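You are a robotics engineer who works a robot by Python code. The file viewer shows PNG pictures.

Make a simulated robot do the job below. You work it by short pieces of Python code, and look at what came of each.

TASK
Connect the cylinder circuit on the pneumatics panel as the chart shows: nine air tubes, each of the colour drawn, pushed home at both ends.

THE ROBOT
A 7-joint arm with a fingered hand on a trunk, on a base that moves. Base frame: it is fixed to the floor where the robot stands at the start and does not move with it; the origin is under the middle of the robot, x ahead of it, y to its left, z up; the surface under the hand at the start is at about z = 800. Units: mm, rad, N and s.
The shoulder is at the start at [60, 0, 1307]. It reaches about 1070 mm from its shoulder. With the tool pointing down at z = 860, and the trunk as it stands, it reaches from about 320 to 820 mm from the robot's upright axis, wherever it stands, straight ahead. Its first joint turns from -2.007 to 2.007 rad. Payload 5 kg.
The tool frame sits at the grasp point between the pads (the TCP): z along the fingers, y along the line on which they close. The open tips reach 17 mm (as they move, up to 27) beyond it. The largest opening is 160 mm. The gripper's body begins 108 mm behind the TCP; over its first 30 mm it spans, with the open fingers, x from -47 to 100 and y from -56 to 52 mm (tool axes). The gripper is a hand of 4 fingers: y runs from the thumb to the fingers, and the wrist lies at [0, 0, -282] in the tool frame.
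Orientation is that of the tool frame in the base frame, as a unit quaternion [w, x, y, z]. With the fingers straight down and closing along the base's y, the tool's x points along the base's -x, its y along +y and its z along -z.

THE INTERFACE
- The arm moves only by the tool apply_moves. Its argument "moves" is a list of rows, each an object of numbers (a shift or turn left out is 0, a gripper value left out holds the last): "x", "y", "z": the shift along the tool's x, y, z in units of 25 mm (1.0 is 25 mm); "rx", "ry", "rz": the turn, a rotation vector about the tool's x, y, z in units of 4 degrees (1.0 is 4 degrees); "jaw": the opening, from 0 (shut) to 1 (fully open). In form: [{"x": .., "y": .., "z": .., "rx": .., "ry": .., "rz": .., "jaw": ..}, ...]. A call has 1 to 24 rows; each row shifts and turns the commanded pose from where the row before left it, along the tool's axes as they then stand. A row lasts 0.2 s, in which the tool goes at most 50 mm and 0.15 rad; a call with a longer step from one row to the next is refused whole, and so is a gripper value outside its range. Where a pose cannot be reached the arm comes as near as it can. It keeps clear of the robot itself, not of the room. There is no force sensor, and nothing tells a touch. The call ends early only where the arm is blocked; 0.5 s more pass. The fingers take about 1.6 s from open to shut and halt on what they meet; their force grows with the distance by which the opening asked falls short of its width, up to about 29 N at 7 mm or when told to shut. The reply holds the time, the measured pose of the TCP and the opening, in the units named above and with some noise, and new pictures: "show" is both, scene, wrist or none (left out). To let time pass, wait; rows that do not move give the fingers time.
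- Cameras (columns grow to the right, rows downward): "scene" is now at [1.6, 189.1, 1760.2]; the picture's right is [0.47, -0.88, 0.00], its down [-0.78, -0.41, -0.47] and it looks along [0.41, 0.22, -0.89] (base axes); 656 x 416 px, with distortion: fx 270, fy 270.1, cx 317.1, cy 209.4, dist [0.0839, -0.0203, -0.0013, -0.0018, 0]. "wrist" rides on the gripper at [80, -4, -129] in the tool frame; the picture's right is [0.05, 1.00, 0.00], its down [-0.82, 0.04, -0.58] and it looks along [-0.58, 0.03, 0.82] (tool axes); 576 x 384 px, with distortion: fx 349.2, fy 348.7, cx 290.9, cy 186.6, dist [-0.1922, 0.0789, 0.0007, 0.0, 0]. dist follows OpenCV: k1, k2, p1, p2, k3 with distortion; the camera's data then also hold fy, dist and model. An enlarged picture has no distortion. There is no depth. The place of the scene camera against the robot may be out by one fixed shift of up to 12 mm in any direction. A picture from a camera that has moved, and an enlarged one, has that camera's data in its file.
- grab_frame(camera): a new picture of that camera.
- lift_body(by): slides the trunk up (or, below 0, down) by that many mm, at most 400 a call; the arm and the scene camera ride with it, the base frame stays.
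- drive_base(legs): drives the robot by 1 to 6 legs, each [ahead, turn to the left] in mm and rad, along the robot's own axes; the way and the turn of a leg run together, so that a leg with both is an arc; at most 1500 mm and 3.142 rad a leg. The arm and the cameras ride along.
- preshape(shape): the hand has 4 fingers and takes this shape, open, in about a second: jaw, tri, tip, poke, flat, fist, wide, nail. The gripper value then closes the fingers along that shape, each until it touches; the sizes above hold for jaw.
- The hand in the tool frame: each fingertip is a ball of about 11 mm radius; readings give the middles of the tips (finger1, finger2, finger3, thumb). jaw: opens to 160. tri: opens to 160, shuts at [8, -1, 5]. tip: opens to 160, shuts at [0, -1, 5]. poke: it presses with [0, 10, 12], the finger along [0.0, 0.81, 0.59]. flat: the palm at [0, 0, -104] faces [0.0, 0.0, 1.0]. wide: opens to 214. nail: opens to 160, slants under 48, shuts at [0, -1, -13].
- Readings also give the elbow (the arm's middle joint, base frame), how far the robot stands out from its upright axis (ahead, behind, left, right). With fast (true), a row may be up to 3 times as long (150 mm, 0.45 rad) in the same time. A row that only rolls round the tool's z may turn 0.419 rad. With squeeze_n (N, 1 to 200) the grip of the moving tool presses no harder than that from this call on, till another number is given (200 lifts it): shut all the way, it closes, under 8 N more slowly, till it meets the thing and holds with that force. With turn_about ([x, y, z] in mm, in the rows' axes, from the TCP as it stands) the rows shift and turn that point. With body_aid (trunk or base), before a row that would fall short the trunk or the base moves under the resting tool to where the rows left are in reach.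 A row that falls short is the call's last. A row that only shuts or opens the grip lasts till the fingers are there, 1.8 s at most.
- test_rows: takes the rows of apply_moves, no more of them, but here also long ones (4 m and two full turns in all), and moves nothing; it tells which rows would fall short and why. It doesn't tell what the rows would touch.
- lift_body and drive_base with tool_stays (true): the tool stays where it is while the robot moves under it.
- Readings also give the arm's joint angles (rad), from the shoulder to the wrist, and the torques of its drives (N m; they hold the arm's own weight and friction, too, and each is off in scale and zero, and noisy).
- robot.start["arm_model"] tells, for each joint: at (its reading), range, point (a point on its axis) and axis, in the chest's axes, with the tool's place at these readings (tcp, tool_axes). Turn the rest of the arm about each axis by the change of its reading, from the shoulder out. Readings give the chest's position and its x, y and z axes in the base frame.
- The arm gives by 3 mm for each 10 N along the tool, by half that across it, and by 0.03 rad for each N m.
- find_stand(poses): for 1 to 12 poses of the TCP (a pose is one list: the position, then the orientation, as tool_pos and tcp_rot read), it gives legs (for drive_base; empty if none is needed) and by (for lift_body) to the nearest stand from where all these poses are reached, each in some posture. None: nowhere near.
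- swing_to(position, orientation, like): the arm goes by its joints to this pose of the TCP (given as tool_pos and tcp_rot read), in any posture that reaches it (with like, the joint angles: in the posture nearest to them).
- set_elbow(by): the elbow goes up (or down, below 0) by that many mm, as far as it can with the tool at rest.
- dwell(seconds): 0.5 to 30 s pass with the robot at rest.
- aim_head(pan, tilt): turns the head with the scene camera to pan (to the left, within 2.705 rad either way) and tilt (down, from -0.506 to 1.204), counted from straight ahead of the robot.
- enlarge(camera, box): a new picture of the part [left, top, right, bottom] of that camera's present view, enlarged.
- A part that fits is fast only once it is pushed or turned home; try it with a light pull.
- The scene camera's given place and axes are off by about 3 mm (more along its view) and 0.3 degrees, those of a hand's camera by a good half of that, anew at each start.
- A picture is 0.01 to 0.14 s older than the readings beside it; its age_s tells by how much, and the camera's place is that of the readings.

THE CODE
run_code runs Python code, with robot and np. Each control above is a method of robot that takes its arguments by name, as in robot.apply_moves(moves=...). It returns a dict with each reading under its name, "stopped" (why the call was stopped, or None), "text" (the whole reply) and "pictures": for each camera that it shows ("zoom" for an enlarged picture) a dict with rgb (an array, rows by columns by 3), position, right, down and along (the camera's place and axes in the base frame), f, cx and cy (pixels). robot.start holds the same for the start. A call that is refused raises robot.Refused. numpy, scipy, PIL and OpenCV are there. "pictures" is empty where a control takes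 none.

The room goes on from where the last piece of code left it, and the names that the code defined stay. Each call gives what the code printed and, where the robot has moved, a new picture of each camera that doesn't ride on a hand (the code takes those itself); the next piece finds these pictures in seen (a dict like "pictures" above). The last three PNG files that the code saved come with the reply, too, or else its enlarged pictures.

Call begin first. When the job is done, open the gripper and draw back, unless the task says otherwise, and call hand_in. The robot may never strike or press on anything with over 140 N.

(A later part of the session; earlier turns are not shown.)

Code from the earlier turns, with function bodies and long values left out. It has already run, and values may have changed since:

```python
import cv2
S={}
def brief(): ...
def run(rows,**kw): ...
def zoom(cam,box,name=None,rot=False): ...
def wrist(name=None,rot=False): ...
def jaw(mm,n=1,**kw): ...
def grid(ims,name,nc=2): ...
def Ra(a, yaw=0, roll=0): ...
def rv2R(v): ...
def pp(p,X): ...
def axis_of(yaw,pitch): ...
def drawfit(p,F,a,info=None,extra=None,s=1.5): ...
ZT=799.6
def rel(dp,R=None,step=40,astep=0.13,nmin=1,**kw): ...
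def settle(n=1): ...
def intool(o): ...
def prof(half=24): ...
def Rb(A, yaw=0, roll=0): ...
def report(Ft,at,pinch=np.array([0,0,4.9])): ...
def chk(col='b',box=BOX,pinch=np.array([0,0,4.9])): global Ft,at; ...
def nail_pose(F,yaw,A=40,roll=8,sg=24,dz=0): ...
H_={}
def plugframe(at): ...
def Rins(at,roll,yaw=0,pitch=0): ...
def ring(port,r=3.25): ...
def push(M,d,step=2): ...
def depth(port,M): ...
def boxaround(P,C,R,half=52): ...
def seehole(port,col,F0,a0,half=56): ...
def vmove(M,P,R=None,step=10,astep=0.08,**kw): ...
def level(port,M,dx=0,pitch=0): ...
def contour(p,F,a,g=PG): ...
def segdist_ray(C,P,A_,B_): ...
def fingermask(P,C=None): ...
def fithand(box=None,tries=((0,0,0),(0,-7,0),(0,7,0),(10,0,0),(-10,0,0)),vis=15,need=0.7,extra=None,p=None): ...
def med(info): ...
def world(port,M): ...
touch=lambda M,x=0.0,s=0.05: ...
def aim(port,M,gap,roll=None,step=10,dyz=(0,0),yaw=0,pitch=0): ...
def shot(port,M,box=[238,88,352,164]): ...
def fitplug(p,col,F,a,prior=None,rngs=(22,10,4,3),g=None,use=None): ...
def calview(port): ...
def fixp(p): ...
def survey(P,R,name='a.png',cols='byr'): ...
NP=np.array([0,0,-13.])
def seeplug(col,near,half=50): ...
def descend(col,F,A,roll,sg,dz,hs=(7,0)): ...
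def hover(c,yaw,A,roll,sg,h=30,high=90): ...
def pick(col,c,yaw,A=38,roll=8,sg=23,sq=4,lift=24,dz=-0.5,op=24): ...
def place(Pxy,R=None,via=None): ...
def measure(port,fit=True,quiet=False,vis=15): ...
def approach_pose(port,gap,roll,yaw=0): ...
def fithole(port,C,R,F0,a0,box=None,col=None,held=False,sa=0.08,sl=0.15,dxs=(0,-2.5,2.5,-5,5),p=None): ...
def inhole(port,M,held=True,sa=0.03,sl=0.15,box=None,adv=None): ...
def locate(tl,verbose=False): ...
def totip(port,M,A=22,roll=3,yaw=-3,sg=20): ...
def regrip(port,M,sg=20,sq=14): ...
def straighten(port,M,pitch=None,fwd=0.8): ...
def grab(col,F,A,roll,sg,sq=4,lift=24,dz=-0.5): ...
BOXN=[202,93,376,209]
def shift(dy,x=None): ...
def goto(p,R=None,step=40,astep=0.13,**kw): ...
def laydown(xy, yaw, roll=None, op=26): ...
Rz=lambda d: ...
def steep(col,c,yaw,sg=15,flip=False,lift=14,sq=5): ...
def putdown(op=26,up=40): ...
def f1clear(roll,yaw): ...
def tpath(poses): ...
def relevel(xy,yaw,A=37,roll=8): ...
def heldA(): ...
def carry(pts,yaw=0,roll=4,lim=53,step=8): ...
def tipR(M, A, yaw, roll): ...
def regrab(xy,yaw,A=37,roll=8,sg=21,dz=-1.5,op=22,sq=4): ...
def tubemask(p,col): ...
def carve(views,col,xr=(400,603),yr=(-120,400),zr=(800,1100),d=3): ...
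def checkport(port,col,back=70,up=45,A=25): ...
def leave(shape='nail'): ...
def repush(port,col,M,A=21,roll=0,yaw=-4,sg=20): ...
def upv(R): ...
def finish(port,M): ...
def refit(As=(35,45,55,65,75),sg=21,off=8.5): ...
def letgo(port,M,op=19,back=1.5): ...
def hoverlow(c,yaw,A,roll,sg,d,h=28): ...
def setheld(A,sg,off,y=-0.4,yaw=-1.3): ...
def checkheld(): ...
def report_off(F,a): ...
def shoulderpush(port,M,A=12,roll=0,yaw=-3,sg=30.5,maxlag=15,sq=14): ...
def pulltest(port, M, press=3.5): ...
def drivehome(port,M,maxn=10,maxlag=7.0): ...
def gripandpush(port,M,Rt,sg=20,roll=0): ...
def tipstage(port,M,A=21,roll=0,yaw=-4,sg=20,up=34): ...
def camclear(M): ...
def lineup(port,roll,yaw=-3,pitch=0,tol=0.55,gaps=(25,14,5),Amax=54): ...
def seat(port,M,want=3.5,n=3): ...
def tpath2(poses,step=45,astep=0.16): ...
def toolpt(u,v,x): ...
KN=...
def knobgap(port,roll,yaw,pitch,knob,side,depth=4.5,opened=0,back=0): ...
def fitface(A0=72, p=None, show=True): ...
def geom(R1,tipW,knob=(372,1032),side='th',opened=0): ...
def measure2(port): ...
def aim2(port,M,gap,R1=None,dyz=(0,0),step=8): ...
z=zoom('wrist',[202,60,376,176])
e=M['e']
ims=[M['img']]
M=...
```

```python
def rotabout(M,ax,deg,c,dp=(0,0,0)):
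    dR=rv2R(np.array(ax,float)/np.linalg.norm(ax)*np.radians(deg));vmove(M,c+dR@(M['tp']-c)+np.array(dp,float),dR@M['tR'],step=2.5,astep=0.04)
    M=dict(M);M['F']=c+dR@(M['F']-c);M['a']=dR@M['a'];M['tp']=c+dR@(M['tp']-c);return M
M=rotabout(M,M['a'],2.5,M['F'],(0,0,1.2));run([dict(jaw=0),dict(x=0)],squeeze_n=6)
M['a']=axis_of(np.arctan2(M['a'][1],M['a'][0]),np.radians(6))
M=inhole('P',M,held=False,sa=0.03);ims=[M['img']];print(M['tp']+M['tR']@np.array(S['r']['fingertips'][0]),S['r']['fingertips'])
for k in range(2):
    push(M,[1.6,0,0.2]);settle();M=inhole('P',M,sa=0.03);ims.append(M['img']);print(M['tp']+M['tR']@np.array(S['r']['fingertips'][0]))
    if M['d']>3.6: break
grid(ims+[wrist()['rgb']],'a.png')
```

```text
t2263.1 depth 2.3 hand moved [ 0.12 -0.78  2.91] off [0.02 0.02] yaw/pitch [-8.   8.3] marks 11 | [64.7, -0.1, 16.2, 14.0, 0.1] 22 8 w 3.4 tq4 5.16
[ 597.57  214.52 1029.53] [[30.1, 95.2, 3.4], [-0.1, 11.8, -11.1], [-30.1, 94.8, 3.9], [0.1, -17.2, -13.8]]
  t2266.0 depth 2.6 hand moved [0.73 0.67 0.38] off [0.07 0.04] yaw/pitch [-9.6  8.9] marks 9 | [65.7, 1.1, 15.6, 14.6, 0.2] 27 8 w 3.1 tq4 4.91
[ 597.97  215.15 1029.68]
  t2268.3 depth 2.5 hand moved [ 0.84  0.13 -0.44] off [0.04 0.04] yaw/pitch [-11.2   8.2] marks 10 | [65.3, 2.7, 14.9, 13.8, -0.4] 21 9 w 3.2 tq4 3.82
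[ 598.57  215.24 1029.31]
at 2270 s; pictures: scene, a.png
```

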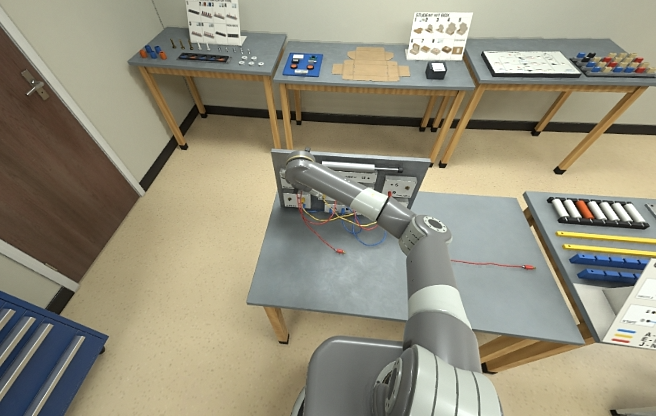

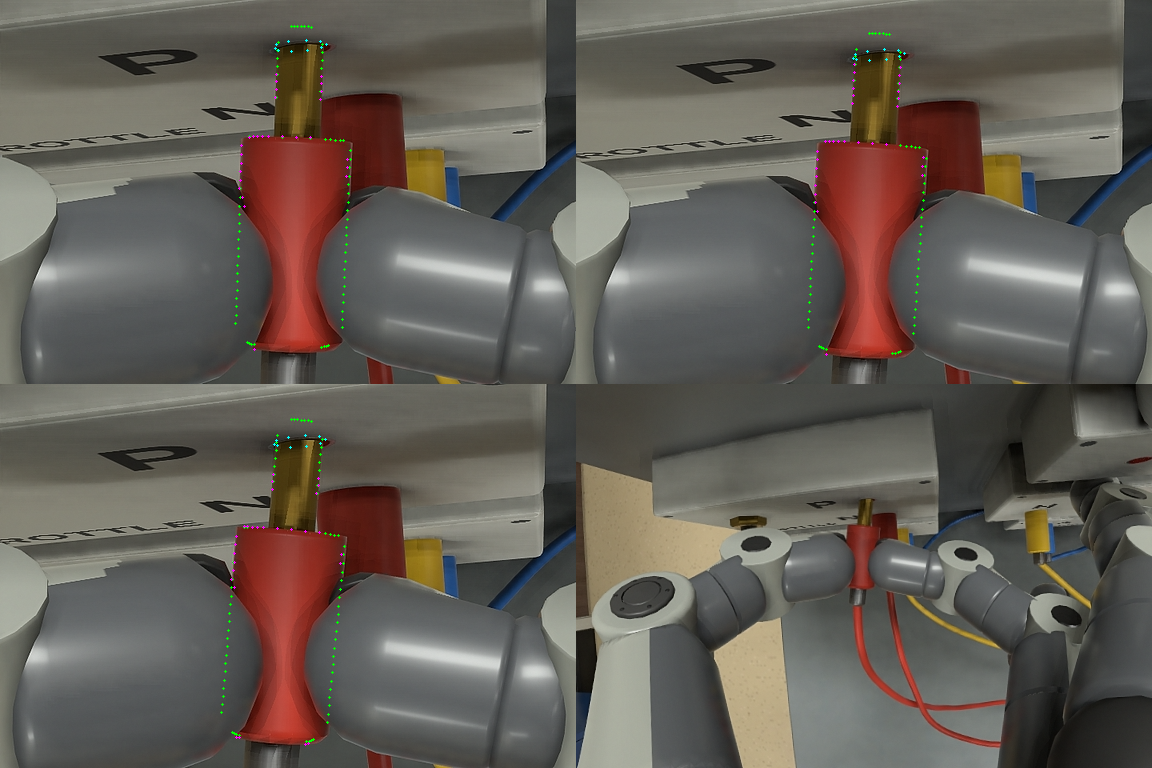

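```python
ims=[]
push(M,[-0.4,-1.8,-1.2]);run([dict(jaw=0),dict(x=0)],squeeze_n=10)
M['a']=axis_of(np.radians(-7.5),np.radians(7))
M=inhole('P',M,held=False,sa=0.03);ims.append(M['img']);print(M['tp']+M['tR']@np.array(S['r']['fingertips'][0]))
push(M,[0.3,-2.0,0]);settle();M['a']=axis_of(np.radians(-4),np.radians(7))
M=inhole('P',M,held=False,sa=0.03);ims.append(M['img']);print(M['tp']+M['tR']@np.array(S['r']['fingertips'][0]))
push(M,[1.6,0,0]);settle()
M=inhole('P',M,sa=0.03);ims.append(M['img']);print(M['tp']+M['tR']@np.array(S['r']['fingertips'][0]))
grid(ims+[wrist()['rgb']],'a.png')
```

```text
t2271.1 depth 2.6 hand moved [ 0.5  -0.82 -1.11] off [0.09 0.09] yaw/pitch [-9.2  6.5] marks 10 | [63.1, 1.3, 14.9, 11.8, -0.8] 21 9 w 2.7 tq4 3.97
[ 599.12  214.42 1028.3 ]
  t2272.1 depth 2.6 hand moved [-0.24 -0.8   0.  ] off [-0.01  0.1 ] yaw/pitch [-7.1  6.2] marks 10 | [62.4, -0.6, 15.3, 11.7, -0.6] 29 8 w 1.7 tq4 3.11
[ 599.14  213.67 1028.22]
  t2272.8 depth 2.8 hand moved [0.37 0.07 0.38] off [-0.    0.11] yaw/pitch [-8.  7.] marks 8 | [63.5, -0.1, 14.9, 12.4, -0.7] 23 9 w 1.7 tq4 2.28
[ 599.3   213.72 1028.38]
at 2273 s; pictures: scene, a.png
```

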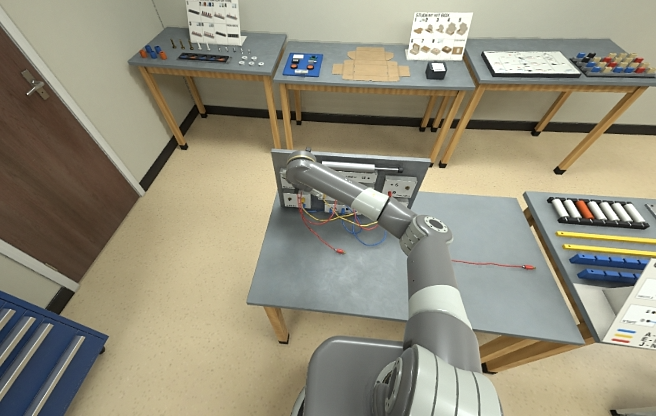

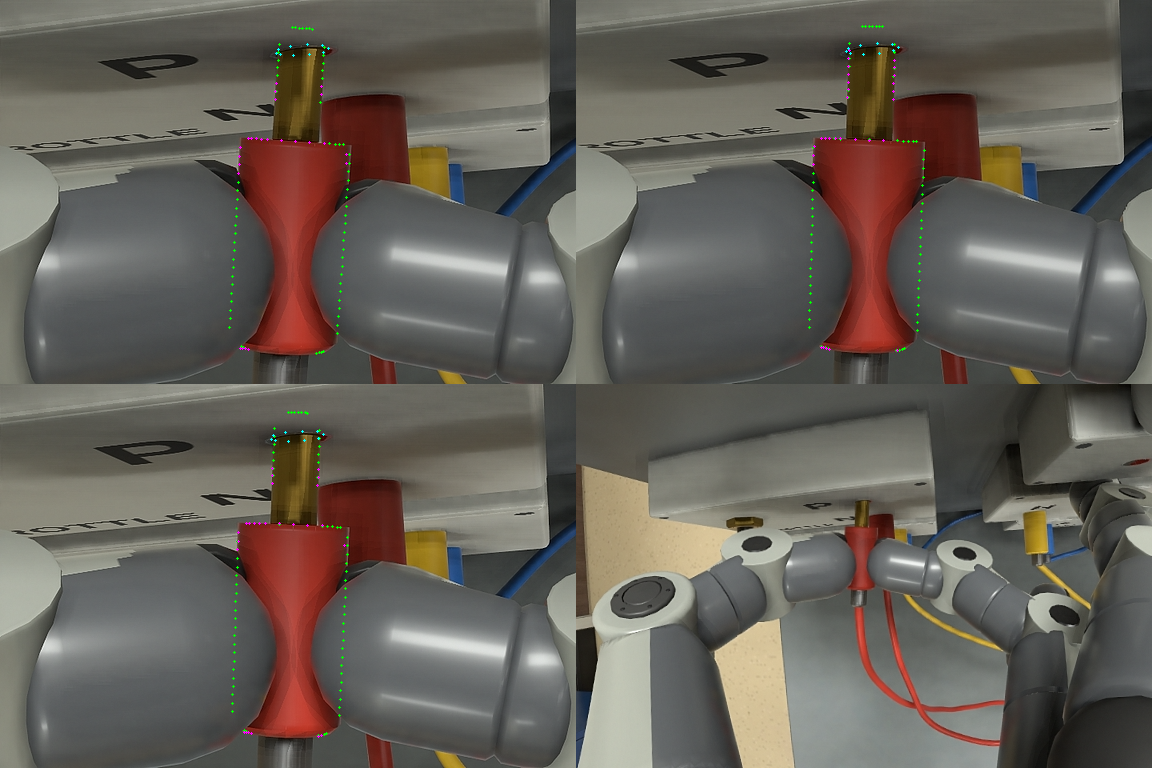

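```python
ims=[]
for k in range(2):
    c=M['tp']+M['tR']@np.array([0,0,-4.]);dR=rv2R(np.radians([0,0,-1.3]));vmove(M,c+dR@(M['tp']-c)+[-0.2,0,-0.3],dR@M['tR'],step=2.5,astep=0.04);settle()
    M=inhole('P',M,held=False,sa=0.04);ims.append(M['img']);print(M['tp']+M['tR']@np.array(S['r']['fingertips'][0]))
    if M['d']>3.5: break
grid(ims+[wrist()['rgb']],'a.png')
```

```text
t2273.8 depth 2.9 hand moved [ 1.62 -1.37 -0.5 ] off [-0.21 -0.12] yaw/pitch [-6.   5.2] marks 8 | [61.2, -2.5, 13.7, 11.2, -0.9] 20 10 w 1.5 tq4 3.41
[ 599.88  213.36 1027.46]
  t2275.1 depth 3.0 hand moved [ 1.3  -0.55 -0.04] off [-0.28 -0.06] yaw/pitch [-6.5  4.9] marks 9 | [60.7, -3.2, 12.6, 11.0, -1.4] 17 8 w 1.0 tq4 3.84
[ 599.05  212.45 1027.93]
at 2278 s; pictures: scene, a.png
```

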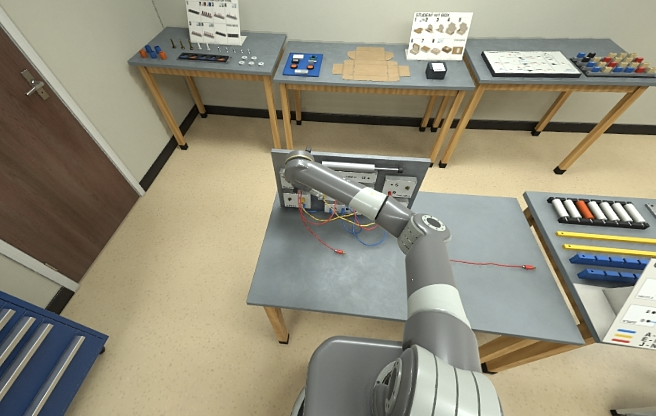

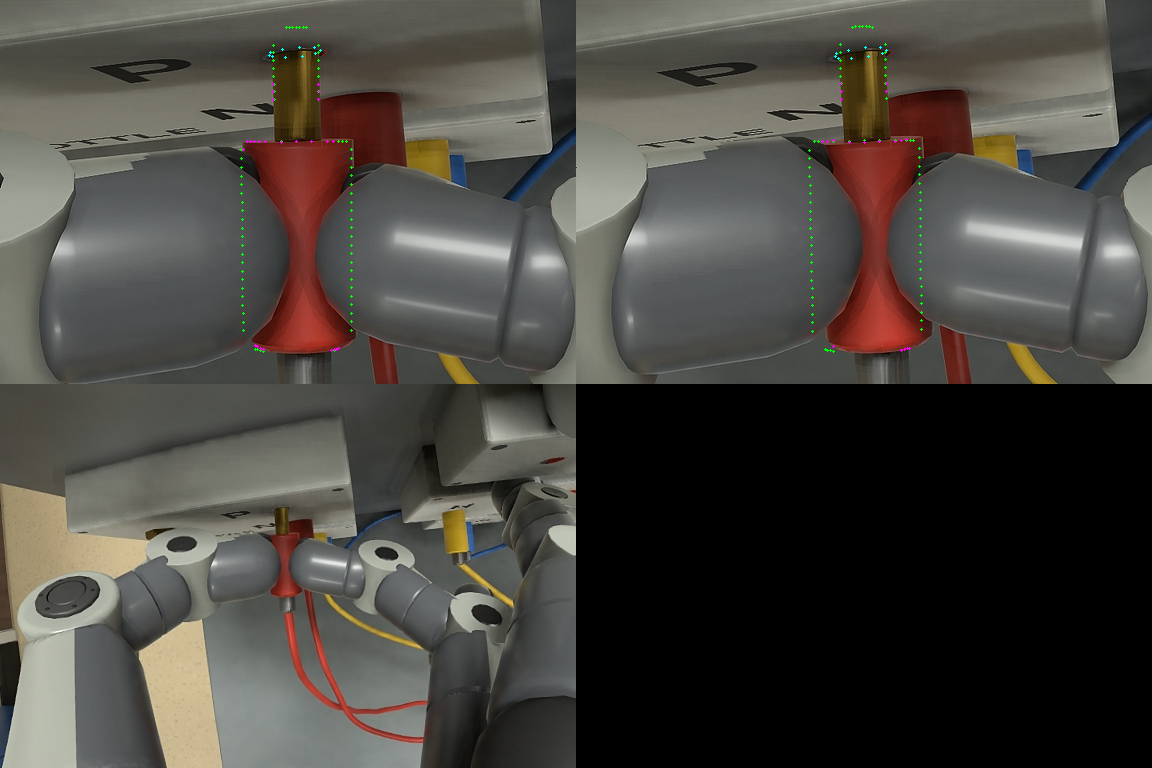

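```python
def knobnow(M,knob,side,opened=0,dp=(0,0,0)):
    best=99
    for nm,r_,h_ in ((side+'1',13.5,12),(side+'2',15,14)):
        c=KN[nm]+[0,np.sign(KN[nm][1])*opened,0];pts=np.array([c+[x_,r_*np.cos(t),r_*np.sin(t)] for x_ in np.linspace(-h_,h_,7) for t in np.linspace(0,6.28,24)]);Wp=M['tp']+dp+pts@M['tR'].T
        rr=np.hypot(Wp[:,1]-knob[0],Wp[:,2]-knob[1])
        best=min(best,np.min(np.hypot(np.maximum(rr-4.5,0),np.maximum(588-Wp[:,0],0))),np.min(np.hypot(np.maximum(rr-9,0),np.maximum(596-Wp[:,0],0))))
    return round(best,1)
g=[knobnow(M,(372,1032),'th',o) for o in(0,5,9)];print(g);assert g[2]>3
push(M,[-0.5,0,-1.3]);run([dict(jaw=0),dict(x=0)],squeeze_n=3)
M=inhole('P',M,held=False,sa=0.05);ims=[M['img']];print(S['r']['fingertips'])
jaw(18,2,squeeze_n=200);M=inhole('P',M,held=False,sa=0.2,sl=0.4);ims.append(M['img']);print(S['r']['fingertips'])
grid(ims+[wrist()['rgb']],'a.png')
```

```text
[np.float64(18.7), np.float64(16.4), np.float64(14.9)]
  t2279.1 depth 3.0 hand moved [ 0.07 -0.61 -0.6 ] off [-0.04 -0.  ] yaw/pitch [-6.1  4.9] marks 9 | [60.5, -3.4, 12.5, 10.4, -2.2] 11 7 w 1.4 tq4 3.68
[[29.5, 97.0, 3.2], [-0.6, 10.4, -11.5], [-29.9, 97.1, 3.7], [0.0, -16.3, -14.4]]
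  t2284.3 depth 2.5 hand moved [ 0.17 -0.39 -0.61] off [-0.23  0.09] yaw/pitch [-1.9 12.1] marks 10 | [66.8, -8.9, 10.8, 12.2, -0.5] 52 5 w 17.4 tq4 4.95
[[30.0, 124.7, -15.0], [0.5, 19.4, -11.5], [-30.1, 123.7, -15.1], [0.7, -21.9, -14.4]]
at 2284 s; pictures: scene, a.png
```

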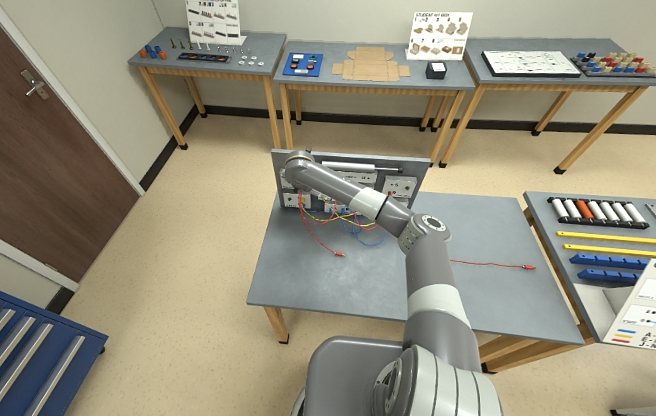

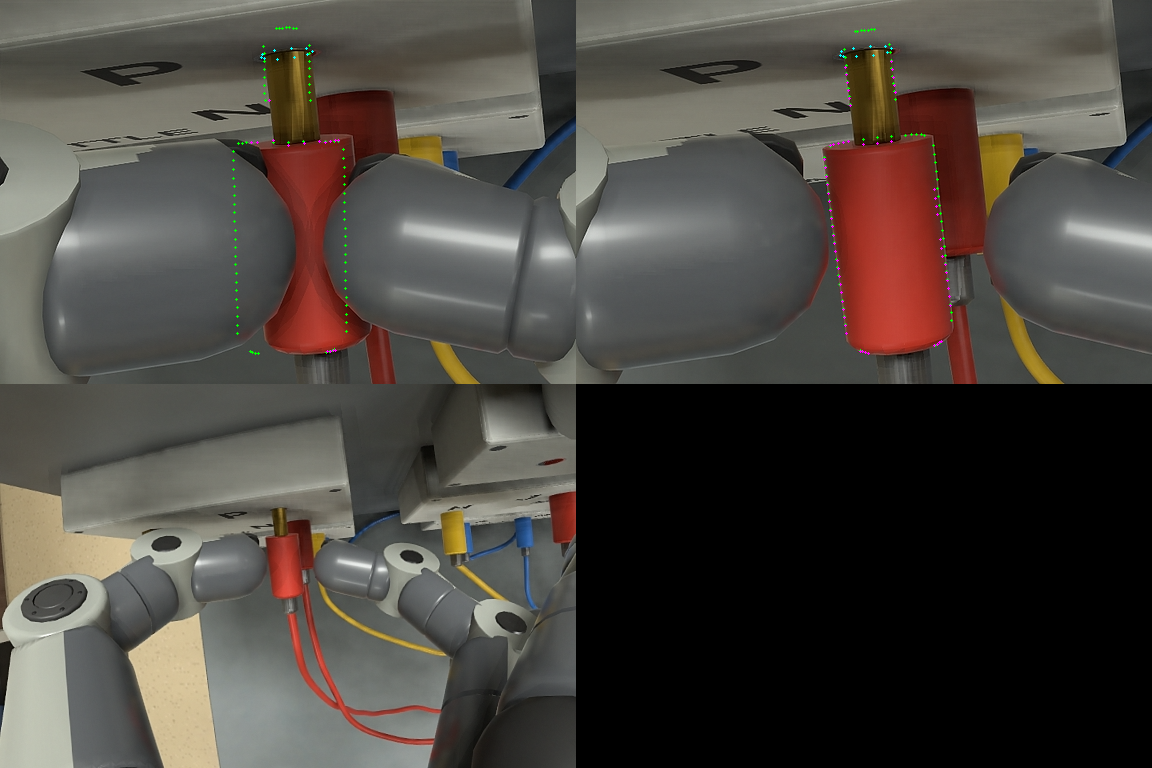

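```python
M=tipstage('P',M,A=20,roll=-5,yaw=-4);brief()
```

```text
t2294.5 depth 3.3 hand moved [-3.46  0.69  3.98] off [-0.17  0.23] yaw/pitch [-1.5 15.2] marks 12 | [26.8, -5.0, 24.0, 31.3, 0.1] 66 13 w 25.5 tq4 4.41
  t2296.2 depth 2.7 hand moved [ 11.38   3.29 -29.43] off [-0.17  0.83] yaw/pitch [-1.4 14.9] marks 8 | [19.1, -4.0, 20.1, 0.5, 1.2] 63 10 w 25.5 tq4 3.68
  t2297.2 depth 2.6 hand moved [ 0.34 -1.97 -0.11] off [-0.21  0.79] yaw/pitch [-1.5 14.6] marks 8 | [18.9, -4.0, 19.7, 0.6, -0.8] 62 10 w 25.5 tq4 3.22
  t2298.0 depth 2.7 hand moved [-0.06  1.04  0.57] off [-0.2   0.77] yaw/pitch [-1.4 14.8] marks 8 | [19.6, -3.9, 19.7, 0.1, 0.3] 62 10 w 25.5 tq4 3.69
  t2300.7 depth 3.3 hand moved [ 0.34 -0.46 -0.11] off [-0.25  0.21] yaw/pitch [ 1.4 15.8] marks 9 | [20.3, -6.8, 19.9, 0.8, 1.4] 27 13 w 10.2 tq4 3.71
  t2303.1 depth 4.4 hand moved [0.67 0.45 0.19] off [-0.25  0.11] yaw/pitch [-0.7 -0.1] marks 11 | [19.7, -6.3, 20.2, 1.1, 1.6] 22 11 w 10.1 tq4 3.81
  f1 centre at home [ 579.9  215.5 1060.8]
  t2305.7 depth 5.5 hand moved [ 1.49  0.35 -0.18] off [-0.13  0.05] yaw/pitch [-1.2 -0.1] marks 10 | [19.7, -5.8, 19.8, 1.0, 1.6] 21 11 w 10.2 tq4 2.54
  t2307.8 depth 7.2 hand moved [ 1.95  0.04 -0.14] off [-0.1   0.05] yaw/pitch [-1.5  0. ] marks 10 | [19.9, -5.3, 19.6, 0.9, 1.5] 19 10 w 10.2 tq4 0.89
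  t2310.3 depth 8.4 hand moved [ 1.48  0.24 -0.35] off [-0.09  0.05] yaw/pitch [-1.8  0.3] marks 10 | [20.2, -5.2, 19.3, 0.7, 1.6] 21 12 w 10.2 tq4 1.26
  t2310.7 depth 8.7 hand moved [0.66 0.23 0.24] off [-0.1   0.04] yaw/pitch [-1.8  0.6] marks 10 | [20.6, -5.2, 18.9, 1.0, 1.9] 22 13 w 10.6 tq4 -0.09
  t2312.1 depth 9.6 hand moved [ 2.55  0.6  -0.58] off [-0.09  0.04] yaw/pitch [-1.8  1. ] marks 10 | [21.1, -5.2, 17.3, 0.5, 2.5] 20 12 w 11.3 tq4 -0.5
  t2312.9 depth 10.3 hand moved [1.61 0.09 0.05] off [-0.1   0.03] yaw/pitch [-1.5  1.6] marks 10 | [21.6, -5.5, 16.4, 0.7, 2.8] 19 13 w 11.8 tq4 -1.97
  resists, lag 8.2
  t2315.2 depth 9.3 hand moved [ 0.48 -1.14  0.02] off [-0.1   0.71] yaw/pitch [-0.6  2.4] marks 10 | [22.2, -6.6, 14.9, 0.4, 1.9] 61 13 w 23.3 tq4 3.26
  t2317.2 depth 9.5 hand moved [-15.78  -2.11  -0.43] off [-0.14  0.7 ] yaw/pitch [-0.9  3.3] marks 10 | [16.0, -2.4, 30.6, 1.9, -0.1] 60 10 w 25.1 tq4 3.17
  t2318.1 depth 9.5 hand moved [ 0.11  0.12 -2.06] off [-0.16  0.74] yaw/pitch [-0.9  3.2] marks 10 | [15.9, -2.4, 30.6, 0.3, -0.1] 60 10 w 25.1 tq4 3.52
  t2320.4 depth 10.0 hand moved [-0.75  0.17  0.06] off [-0.25  0.1 ] yaw/pitch [0.3 2.2] marks 11 | [14.8, -3.5, 31.8, 0.2, 0.9] 38 10 w 6.3 tq4 2.59
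  f1 centre at home [ 562.9  196.2 1058.5]
  t2320.8 depth 10.4 hand moved [0.42 0.68 0.82] off [-0.18  0.07] yaw/pitch [-0.3  1.5] marks 11 | [14.2, -2.8, 31.7, 0.2, 1.1] 37 10 w 6.3 tq4 1.37
  t2321.5 depth 10.3 hand moved [ 0.6   0.48 -0.17] off [-0.08  0.07] yaw/pitch [-1.2  0.8] marks 11 | [13.6, -1.8, 31.1, 0.4, 1.0] 37 10 w 6.8 tq4 -0.2
  t2322.0 depth 10.7 hand moved [0.83 0.05 0.01] off [-0.08  0.06] yaw/pitch [-1.1  0.4] marks 11 | [13.2, -1.8, 30.6, 0.7, 1.1] 36 10 w 7.3 tq4 -1.17
  t2322.7 depth 14.7 hand moved [ 3.94 -0.68 -0.1 ] off [-0.27  0.05] yaw/pitch [0.1 0.5] marks 10 | [13.3, -2.9, 30.7, 0.7, 1.3] 37 10 w 7.4 tq4 -0.71
  t2326.4 depth 14.4 hand moved [-0.14 -0.68 -0.18] off [-0.26  0.35] yaw/pitch [0.3 3.3] marks 9 | [16.0, -3.5, 30.5, 0.3, 0.7] 61 11 w 23.2 tq4 3.32
  t2329.3 depth 14.5 hand moved [ 0.45  1.44 -0.47] off [-0.29  0.06] yaw/pitch [0.6 3.2] marks 10 | [16.0, -3.7, 30.2, 0.2, 2.4] 40 12 w 8.0 tq4 -0.32
  t2334.4 depth 14.8 hand moved [ 9.21 -1.18  1.06] off [-0.26  0.04] yaw/pitch [1.6 5.8] marks 8 | [18.5, -4.8, 21.1, 1.4, 1.5] 27 12 w 9.8 tq4 3.19
  t2335.1 depth 14.6 hand moved [-0.55 -0.39 -0.54] off [-0.26  0.04] yaw/pitch [2.9 7.3] marks 8 | [19.8, -6.3, 21.5, 1.5, 1.6] 28 13 w 9.2 tq4 4.11
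  t2338.8 depth 14.3 hand moved [-10.7   -1.57  23.05] off [-0.32  0.04] yaw/pitch [0.9 4.7] marks 7 | [17.4, -4.1, 30.2, 24.5, 1.4] 62 12 w 20.2 tq4 2.88
P HOME ['D', 'A', 'B', 'K', 'C', 'F', 'M', 'E', 'G', 'H', 'N', 'J', 'L', 'R', 'P']
t 2338.8 T [ 570.43  307.73 1058.8 ] z [0.975, -0.027, -0.223] x [0.219, -0.094, 0.971] w 20.2 q [0.3, 1.88, 1.26, 1.7, 0.43, -1.81, 0.9] stop None
at 2339 s; pictures: scene, a.png, c.png
```

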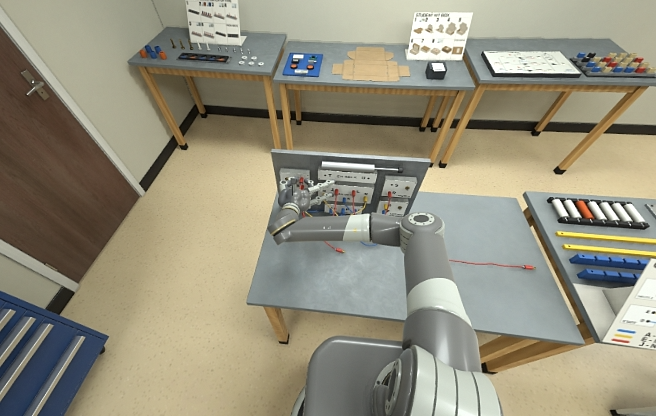

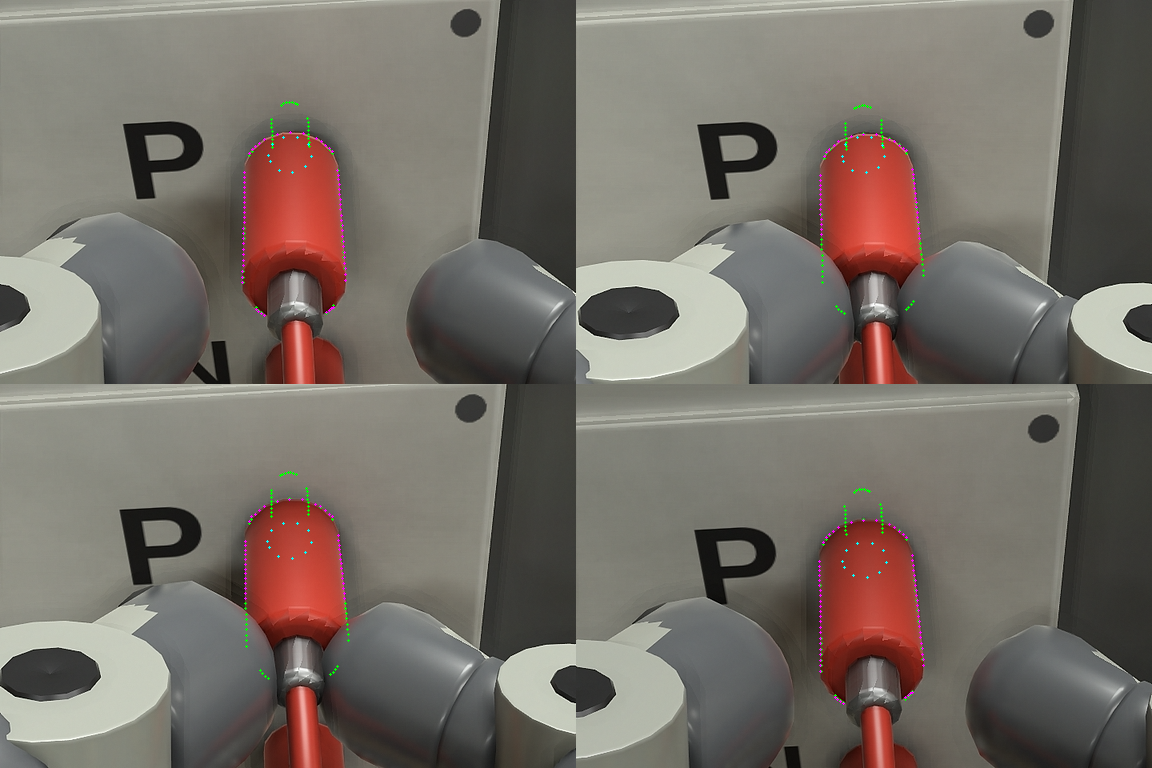

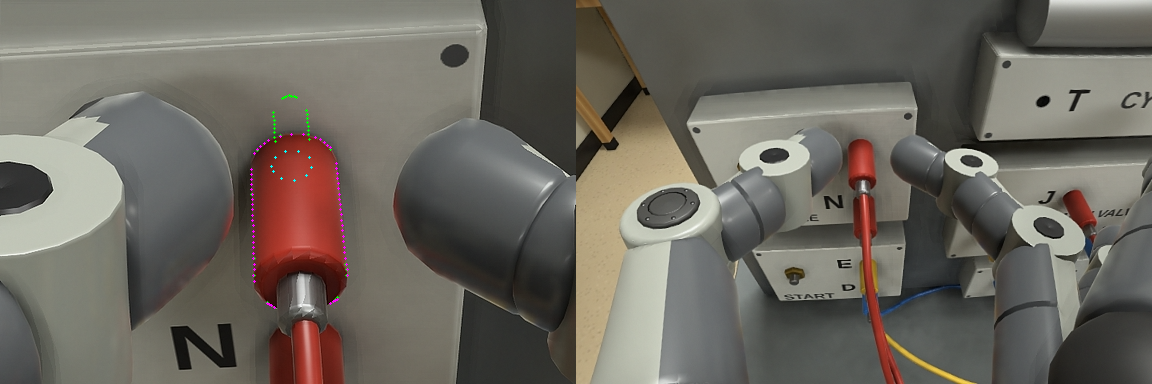

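```python
leave()
print(tpath([(np.array([420,250,1110.]),Ra(40,0)),(np.array([350,170,1030.]),Ra(62,0))])['text'][:60])
goto([420,250,1110],Ra(40,0),step=25)
out=survey(np.array([350,170,1020.]),Ra(62,0),'a.png','r')
```

```text
4 every row is in reach
fingertips at the last pose, as now bent (base frame): [[240.0, 285.0, 1057.0], [204.0, 300.0, 1023.0], [201.0, 249.0, 1029.0], [82.0, 430.0, 1024.0]]
every row is in reach
fingertips at the last pose, as now be
t 2344.9 T [ 350.28  171.11 1022.9 ] z [0.471, 0.004, -0.882] x [0.882, -0.003, 0.471] w 159.2 q [0.78, 1.84, 1.44, 2.31, 1.45, -2.01, 0.62] stop None
r [421.7  134.89] -102
at 2345 s; pictures: scene, a.png
```

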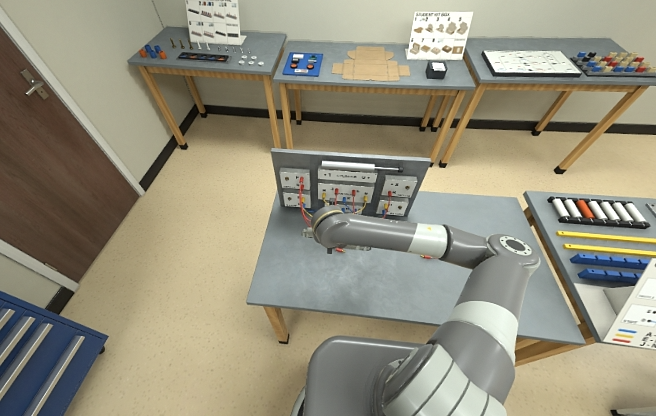

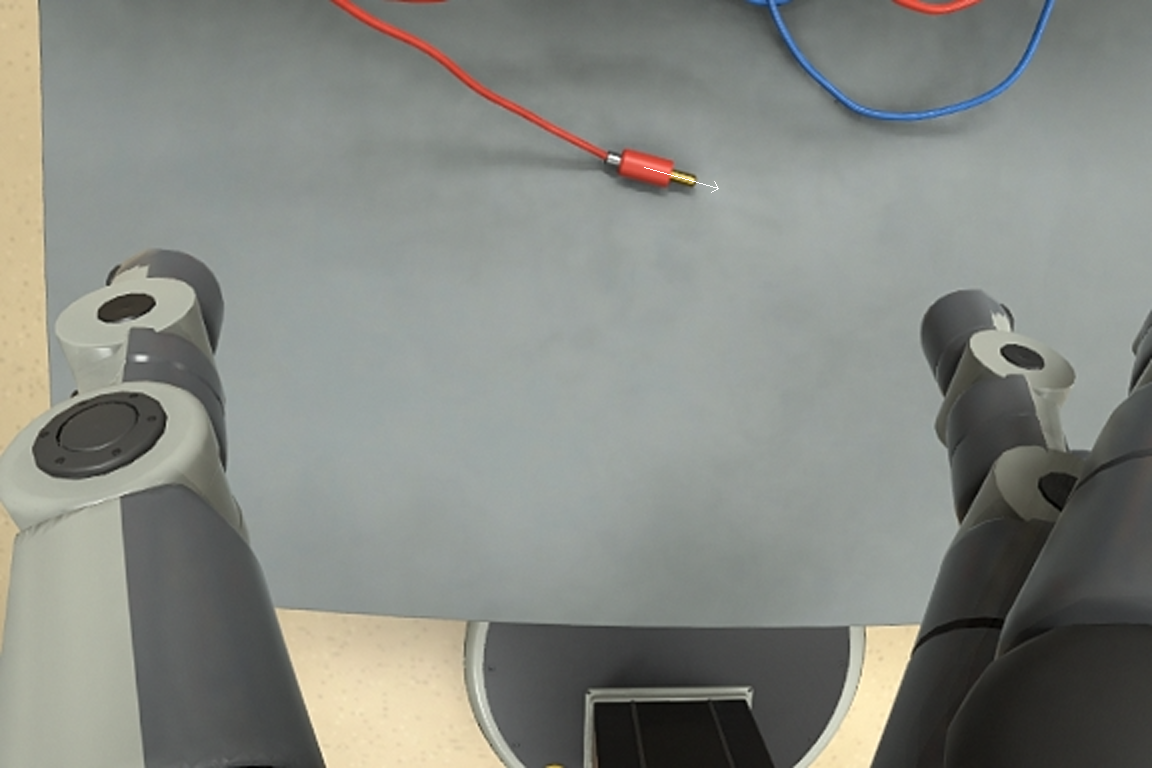

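```python
jaw(160,1,squeeze_n=200)
V=[]
for P,R in (([390,230,1080],Ra(45,0)),([370,90,1060],Ra(42,25)),([330,210,990],Ra(22,0))):
    goto(np.array(P,float),R,step=30);settle();V.append(fixp(wrist()))
grid([v['rgb'] for v in V],'a.png')
Pc=carve(V,'r',xr=(390,590),yr=(110,340),zr=(800,1060),d=3)
import matplotlib;matplotlib.use('Agg');import matplotlib.pyplot as plt
fig,ax=plt.subplots(1,3,figsize=(15,5))
ax[0].scatter(-Pc[:,1],Pc[:,0],c=Pc[:,2],s=4);ax[0].set_title('-y,x');ax[1].scatter(Pc[:,0],Pc[:,2],c=Pc[:,1],s=4);ax[1].set_title('x,z');ax[2].scatter(-Pc[:,1],Pc[:,2],c=Pc[:,0],s=4);ax[2].set_title('-y,z')
for a_ in ax:a_.grid();a_.set_aspect('equal')
fig.savefig('b.png',dpi=80);plt.close(fig)
```

```text
Traceback (most recent call last):
  File "code233", line 7, in <module>
    import matplotlib;matplotlib.use('Agg');import matplotlib.pyplot as plt
    ^^^^^^^^^^^^^^^^^
ModuleNotFoundError: No module named 'matplotlib'
at 2353 s; pictures: scene, a.png
```

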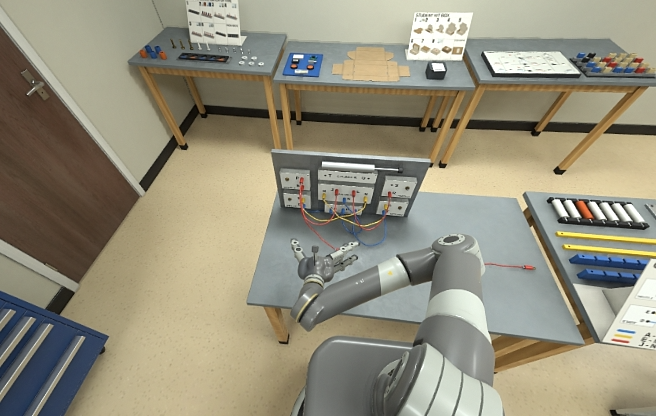

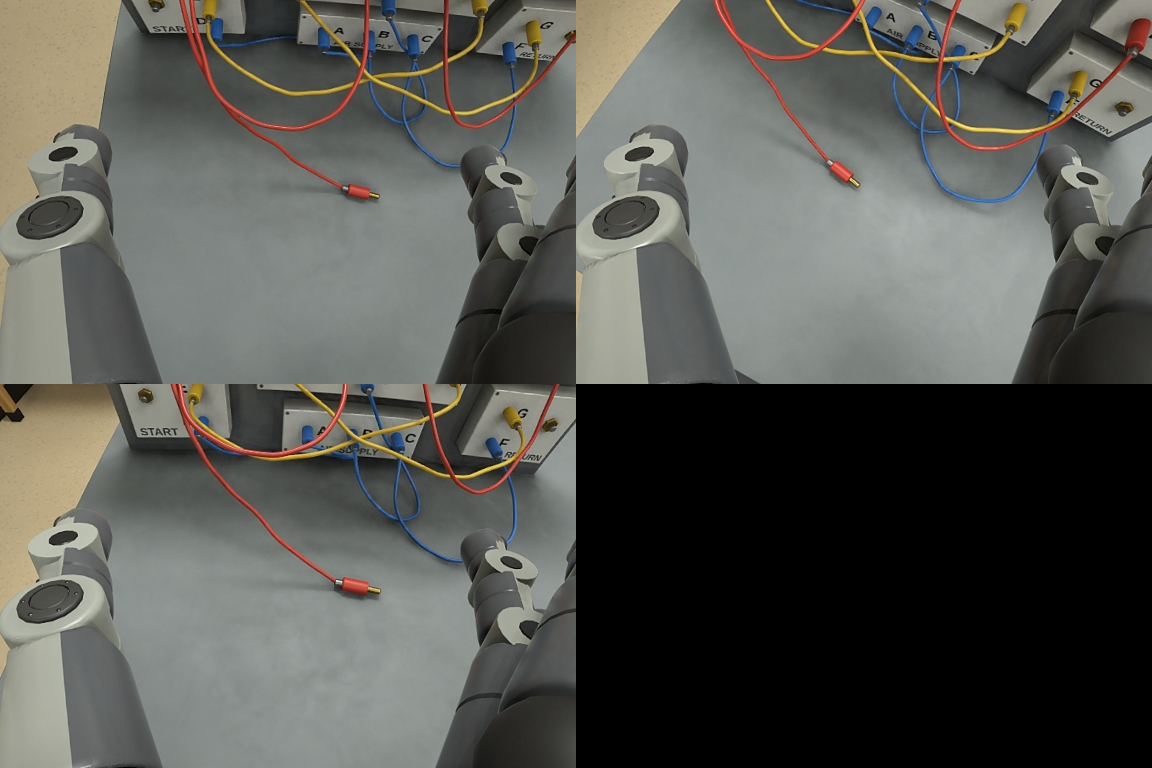

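```python
def listtube(Pc,ax=1,step=12):
    for v in np.arange(Pc[:,ax].min(),Pc[:,ax].max()+1,step):
        Q=Pc[np.abs(Pc[:,ax]-v)<2];cl=[]
        while len(Q):
            m=np.linalg.norm(Q-Q[0],axis=1)<16;cl.append((np.round(Q[m].mean(0)).astype(int).tolist(),int(m.sum())));Q=Q[~m]
        print([c for c,n in cl if n>=2])
listtube(Pc)
Pb=carve(V,'b',xr=(420,560),yr=(60,200),zr=(800,950),d=3);print('blue');listtube(Pb,step=15)
```

```text
[[422, 122, 802]]
[[412, 134, 827], [417, 134, 813], [423, 134, 803]]
[[419, 146, 816], [425, 146, 803]]
[[428, 158, 804]]
[[431, 170, 812], [495, 170, 959]]
[[434, 182, 821], [472, 182, 949]]
[[440, 194, 827], [461, 194, 944]]
[[444, 206, 835], [457, 206, 942]]
[[448, 218, 848], [452, 218, 940]]
[[452, 230, 940], [455, 230, 859]]
[[452, 242, 942], [459, 242, 873]]
[[455, 254, 943], [462, 254, 885]]
[[461, 266, 946], [468, 266, 897], [481, 266, 879], [488, 266, 866]]
[[469, 278, 947], [471, 278, 921], [474, 278, 908]]
[[481, 290, 945], [483, 290, 930]]
blue
[[492, 60, 803], [519, 60, 807]]
[[503, 75, 820], [512, 75, 809], [521, 75, 803]]
[[502, 90, 837], [512, 90, 814], [518, 90, 806]]
[[478, 105, 910], [491, 105, 882], [518, 105, 821]]
[[498, 120, 929], [527, 120, 832]]
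[[557, 135, 877]]
at 2353 s; pictures: none, as the robot has not moved
```

```python
c=np.array([421.7,134.9,ZT+7]);hy=-74
Fv=c+13*axis_of(np.radians(hy),0);Pg,Rg=nail_pose(Fv,hy,35,8,14)
poses=[(np.array([345,170,960.]),Ra(40,-35,4)),(Pg+[-55,0,100],Rg),(Pg+[-55,0,30],Rg),(Pg+[0,0,30],Rg),(Pg,Rg),(Pg+[-40,45,10],Ra(35,-55,8))]
r=tpath2(poses);print(Pg)
```

```text
18 every row is in reach
[423.36 125.34 804.93]
at 2353 s; pictures: scene
```

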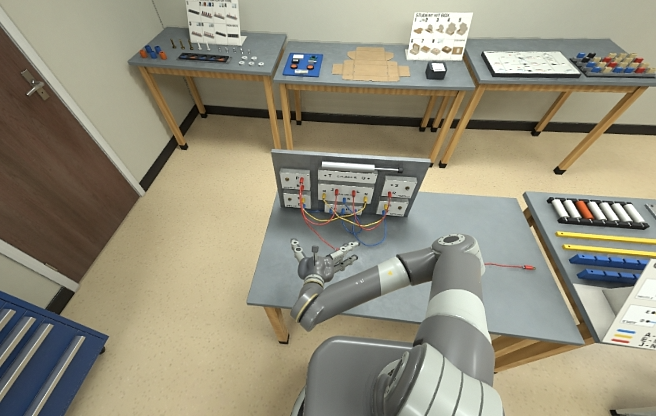

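```python
jaw(34,1,squeeze_n=200)
goto(*poses[0],step=25);goto(Pg+[-55,0,110],Rg,step=25);goto(Pg+[-45,0,48],Rg,step=20);goto(Pg+[0,0,34],Rg,step=12);settle()
S['yaw']=-102;o=seeplug('r',c,half=56);print(o['F'],o['yaw'],o['info']['n']);brief()
grid([drawfit(o['p'],o['F'],o['a'],o['info'],s=1),wrist()['rgb']],'a.png')
```

```text
[419.12 121.55 807.2 ] -101.79025256893713 80
t 2365.4 T [422.68 127.32 839.2 ] z [0.155, -0.809, -0.567] x [0.265, -0.519, 0.813] w 34.3 q [-0.43, 1.58, 0.27, 1.07, 2.42, -1.64, 1.49] stop None
at 2365 s; pictures: scene, a.png
```

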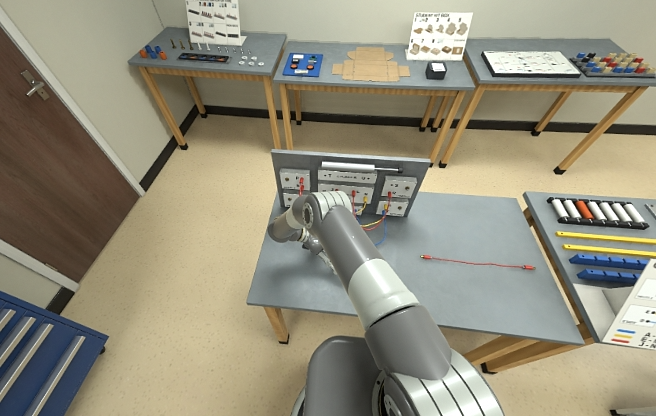

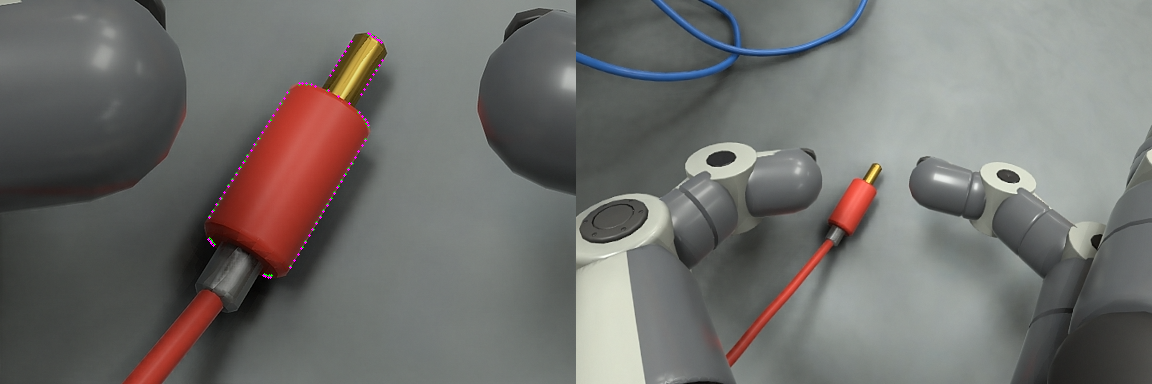

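```python
for h in (8,0):
    cc=o['F']-13*o['a'];Fv=cc+13*axis_of(np.radians(hy),0);Pg,Rg=nail_pose(Fv,hy,35,8,21,-1.0)
    rel(Pg+[0,0,h]-o['tp'],Rg@o['tR'].T@S['R'],step=8);settle();o=seeplug('r',cc,half=56);print(o['F'],round(o['yaw'],1),o['info']['n'],Pg-o['tp'])
ims=[drawfit(o['p'],o['F'],o['a'],o['info'],s=1)]
jaw(0,1,squeeze_n=4);ims.append(zoom('wrist',BOXN)['rgb']);print(S['r']['width'])
rel([0,0,6],step=6);H_.update(col='r',box=BOXN,P=NP,k=1.0);setheld(35,21,7)
fithand(tries=((0,0,0),(0,7,0),(0,14,0),(0,21,0),(10,0,0)));print(report(H_['F'],H_['a'],NP),H_['n'],S['r']['width'])
grid(ims+[cv2.resize(H_['img'],(576,384)),wrist()['rgb']],'a.png')
```

```text
[417.18 126.92 807.21] -101.2 86 [ 1.32 -0.28 -7.54]
[415.47 129.6  807.03] -100.9 85 [-0.62  1.87 -2.5 ]
6.6
{'A': 35.4, 'yaw': 1.4, 'sg': 16.3, 'off': 6.9, 'y': -1.4} (40, 49) 5.6
at 2371 s; pictures: scene, a.png
```

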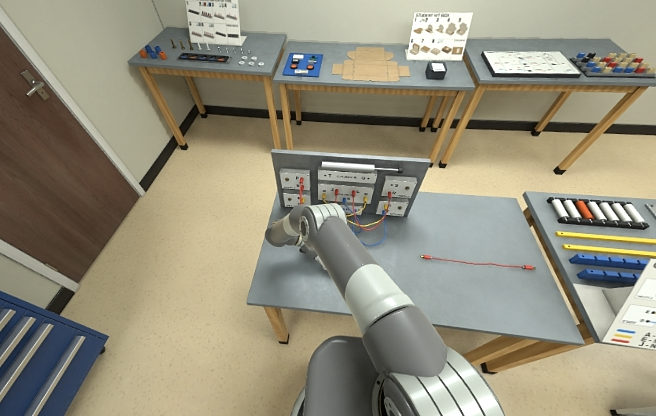

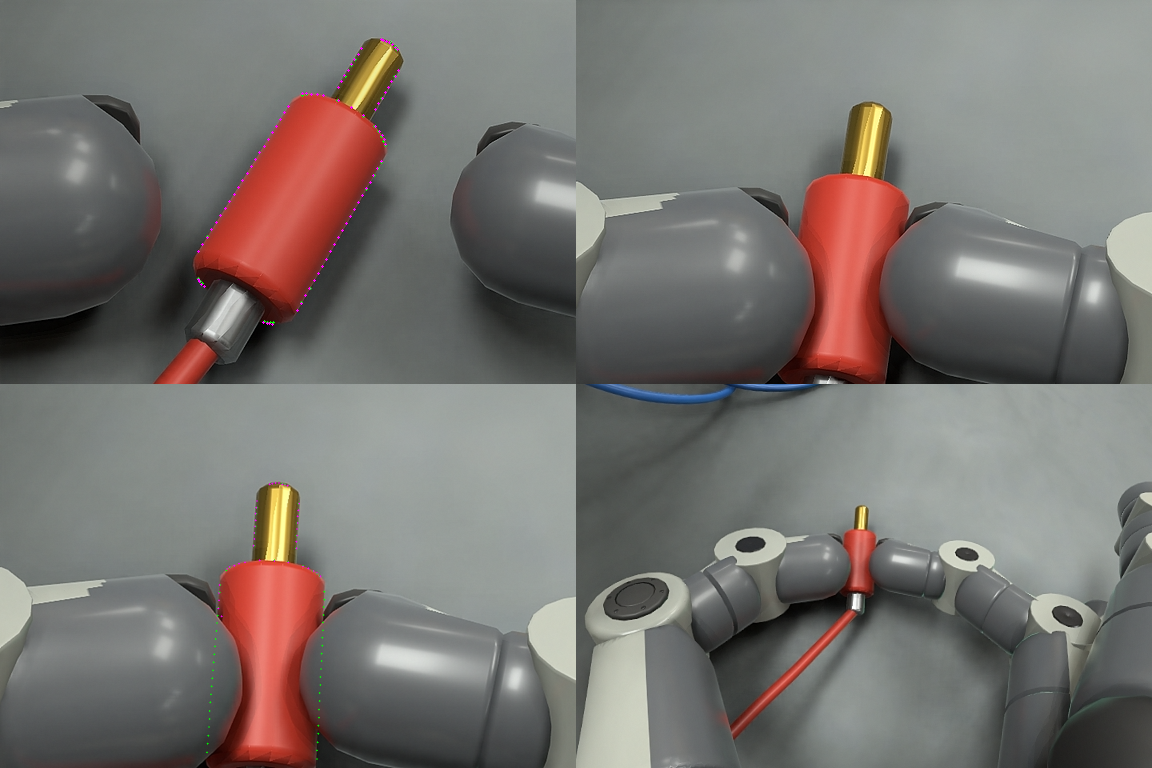

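```python
run([dict(jaw=0),dict(x=0)],squeeze_n=8)
goto([402,158,820],Ra(35,-72,8),step=8);checkheld()
ims=regrab((388,180),-70,A=35,sg=22,op=22)
run([dict(jaw=0),dict(x=0)],squeeze_n=8);run([dict(jaw=0),dict(x=0)],squeeze_n=12);checkheld()
grid(ims+[wrist()['rgb']],'a.png');brief()
```

```text
held {'A': 36.1, 'yaw': -0.6, 'sg': 16.0, 'off': 9.0, 'y': -1.2} (37, 46) w 2.4
  held {'A': 36.3, 'yaw': -0.3, 'sg': 16.0, 'off': 9.1, 'y': -1.3} (38, 47) w 2.4
  plug [384.95 179.6  807.26] -84.0 77 move [-4.27 11.69 -3.69]
Traceback (most recent call last):
  File "code238", line 3, in <module>
    ims=regrab((388,180),-70,A=35,sg=22,op=22)
  File "code142", line 7, in regrab
    assert o['info']['n']>45 and np.linalg.norm(e)<12
           ^^^^^^^^^^^^^^^^^^^^^^^^^^^^^^^^^^^^^^^^^^
AssertionError
at 2380 s; pictures: scene, 5054_zoom.png, 5056_zoom.png, 5062_zoom.png
```

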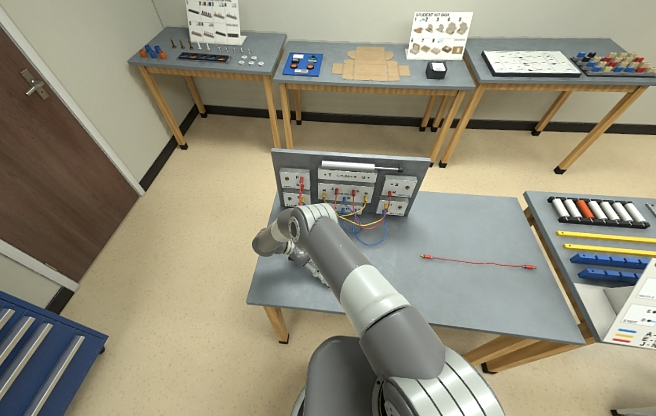

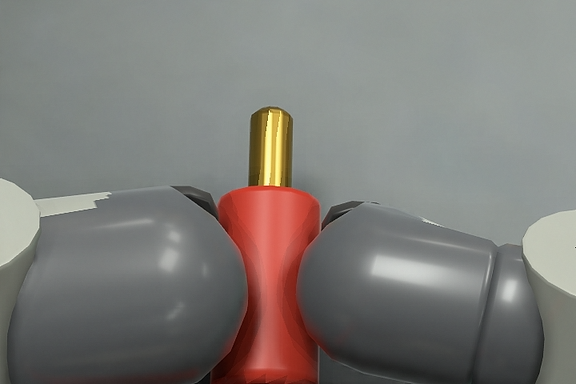

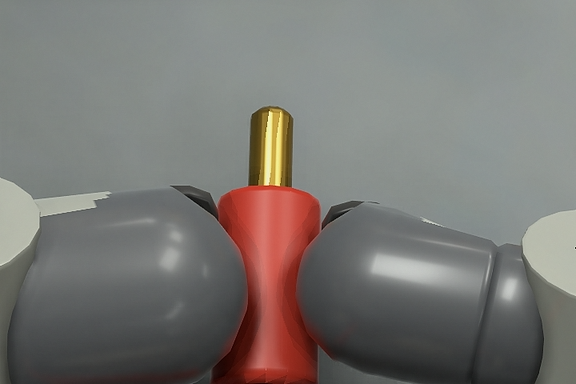

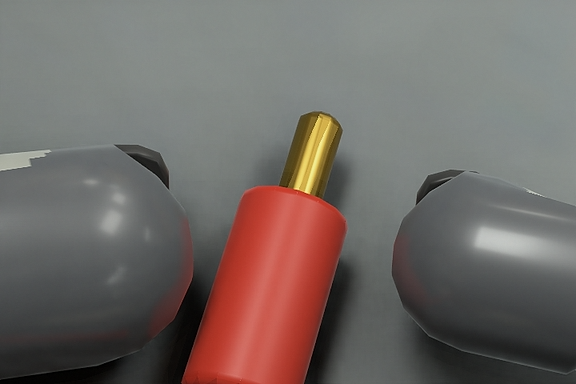

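```python
jaw(24,1,squeeze_n=200);rel([0,0,18],step=8);F=np.array([384.95,179.6,ZT+7]);Pg,Rg=nail_pose(F,-84,35,8,22);goto(Pg+[0,0,20],Rg,step=10,astep=0.08);settle();S['yaw']=-84
ims=grab('r',F,35,8,22,lift=12,dz=-1.3)
run([dict(jaw=0),dict(x=0)],squeeze_n=8);run([dict(jaw=0),dict(x=0)],squeeze_n=12);checkheld()
grid(ims+[wrist()['rgb']],'a.png');brief()
for ro,yw in((8,-4),(0,-7),(-6,-4),(12,-3)): print(ro,yw,f1clear(ro,yw))
```

```text
plug [378.34 181.97 807.53] -84.3 80 move [ -8.29   3.27 -13.15]
  plug [383.3  181.5  807.22] -84.3 67 move [ 4.56  0.58 -6.86]
  left over [ 2.54  0.4  -3.11] 72
  left over [-0.02  1.93 -2.77]
  held {'A': 40.5, 'yaw': -0.8, 'sg': 19.6, 'off': 6.8, 'y': -0.5} (53, 53) w 5.4
  held {'A': 49.5, 'yaw': 1.5, 'sg': 19.1, 'off': 9.3, 'y': -0.9} (48, 48) w 2.6
t 2392.6 T [381.81 194.48 817.1 ] z [-0.012, -0.824, -0.567] x [0.177, -0.56, 0.809] w 2.6 q [-0.48, 1.8, 0.52, 0.68, 2.57, -2.02, 1.66] stop None
8 -4 {'f1': array([  8.7, -91.4,  27.5]), 'f3': array([ -52.6, -105.4,   -3.3]), 'cam': np.float64(-15.7)}
0 -7 {'f1': array([  3.6, -94.1,  14.6]), 'f3': array([ -57.9, -101. ,  -18.4]), 'cam': np.float64(-15.5)}
-6 -4 {'f1': array([  8.4, -95.4,   4.6]), 'f3': array([ -52.3, -101.4,  -29.5]), 'cam': np.float64(-18.2)}
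12 -3 {'f1': array([ 10.4, -89.3,  33.9]), 'f3': array([ -50.8, -106.3,    4.3]), 'cam': np.float64(-16.1)}
at 2393 s; pictures: scene, a.png
```

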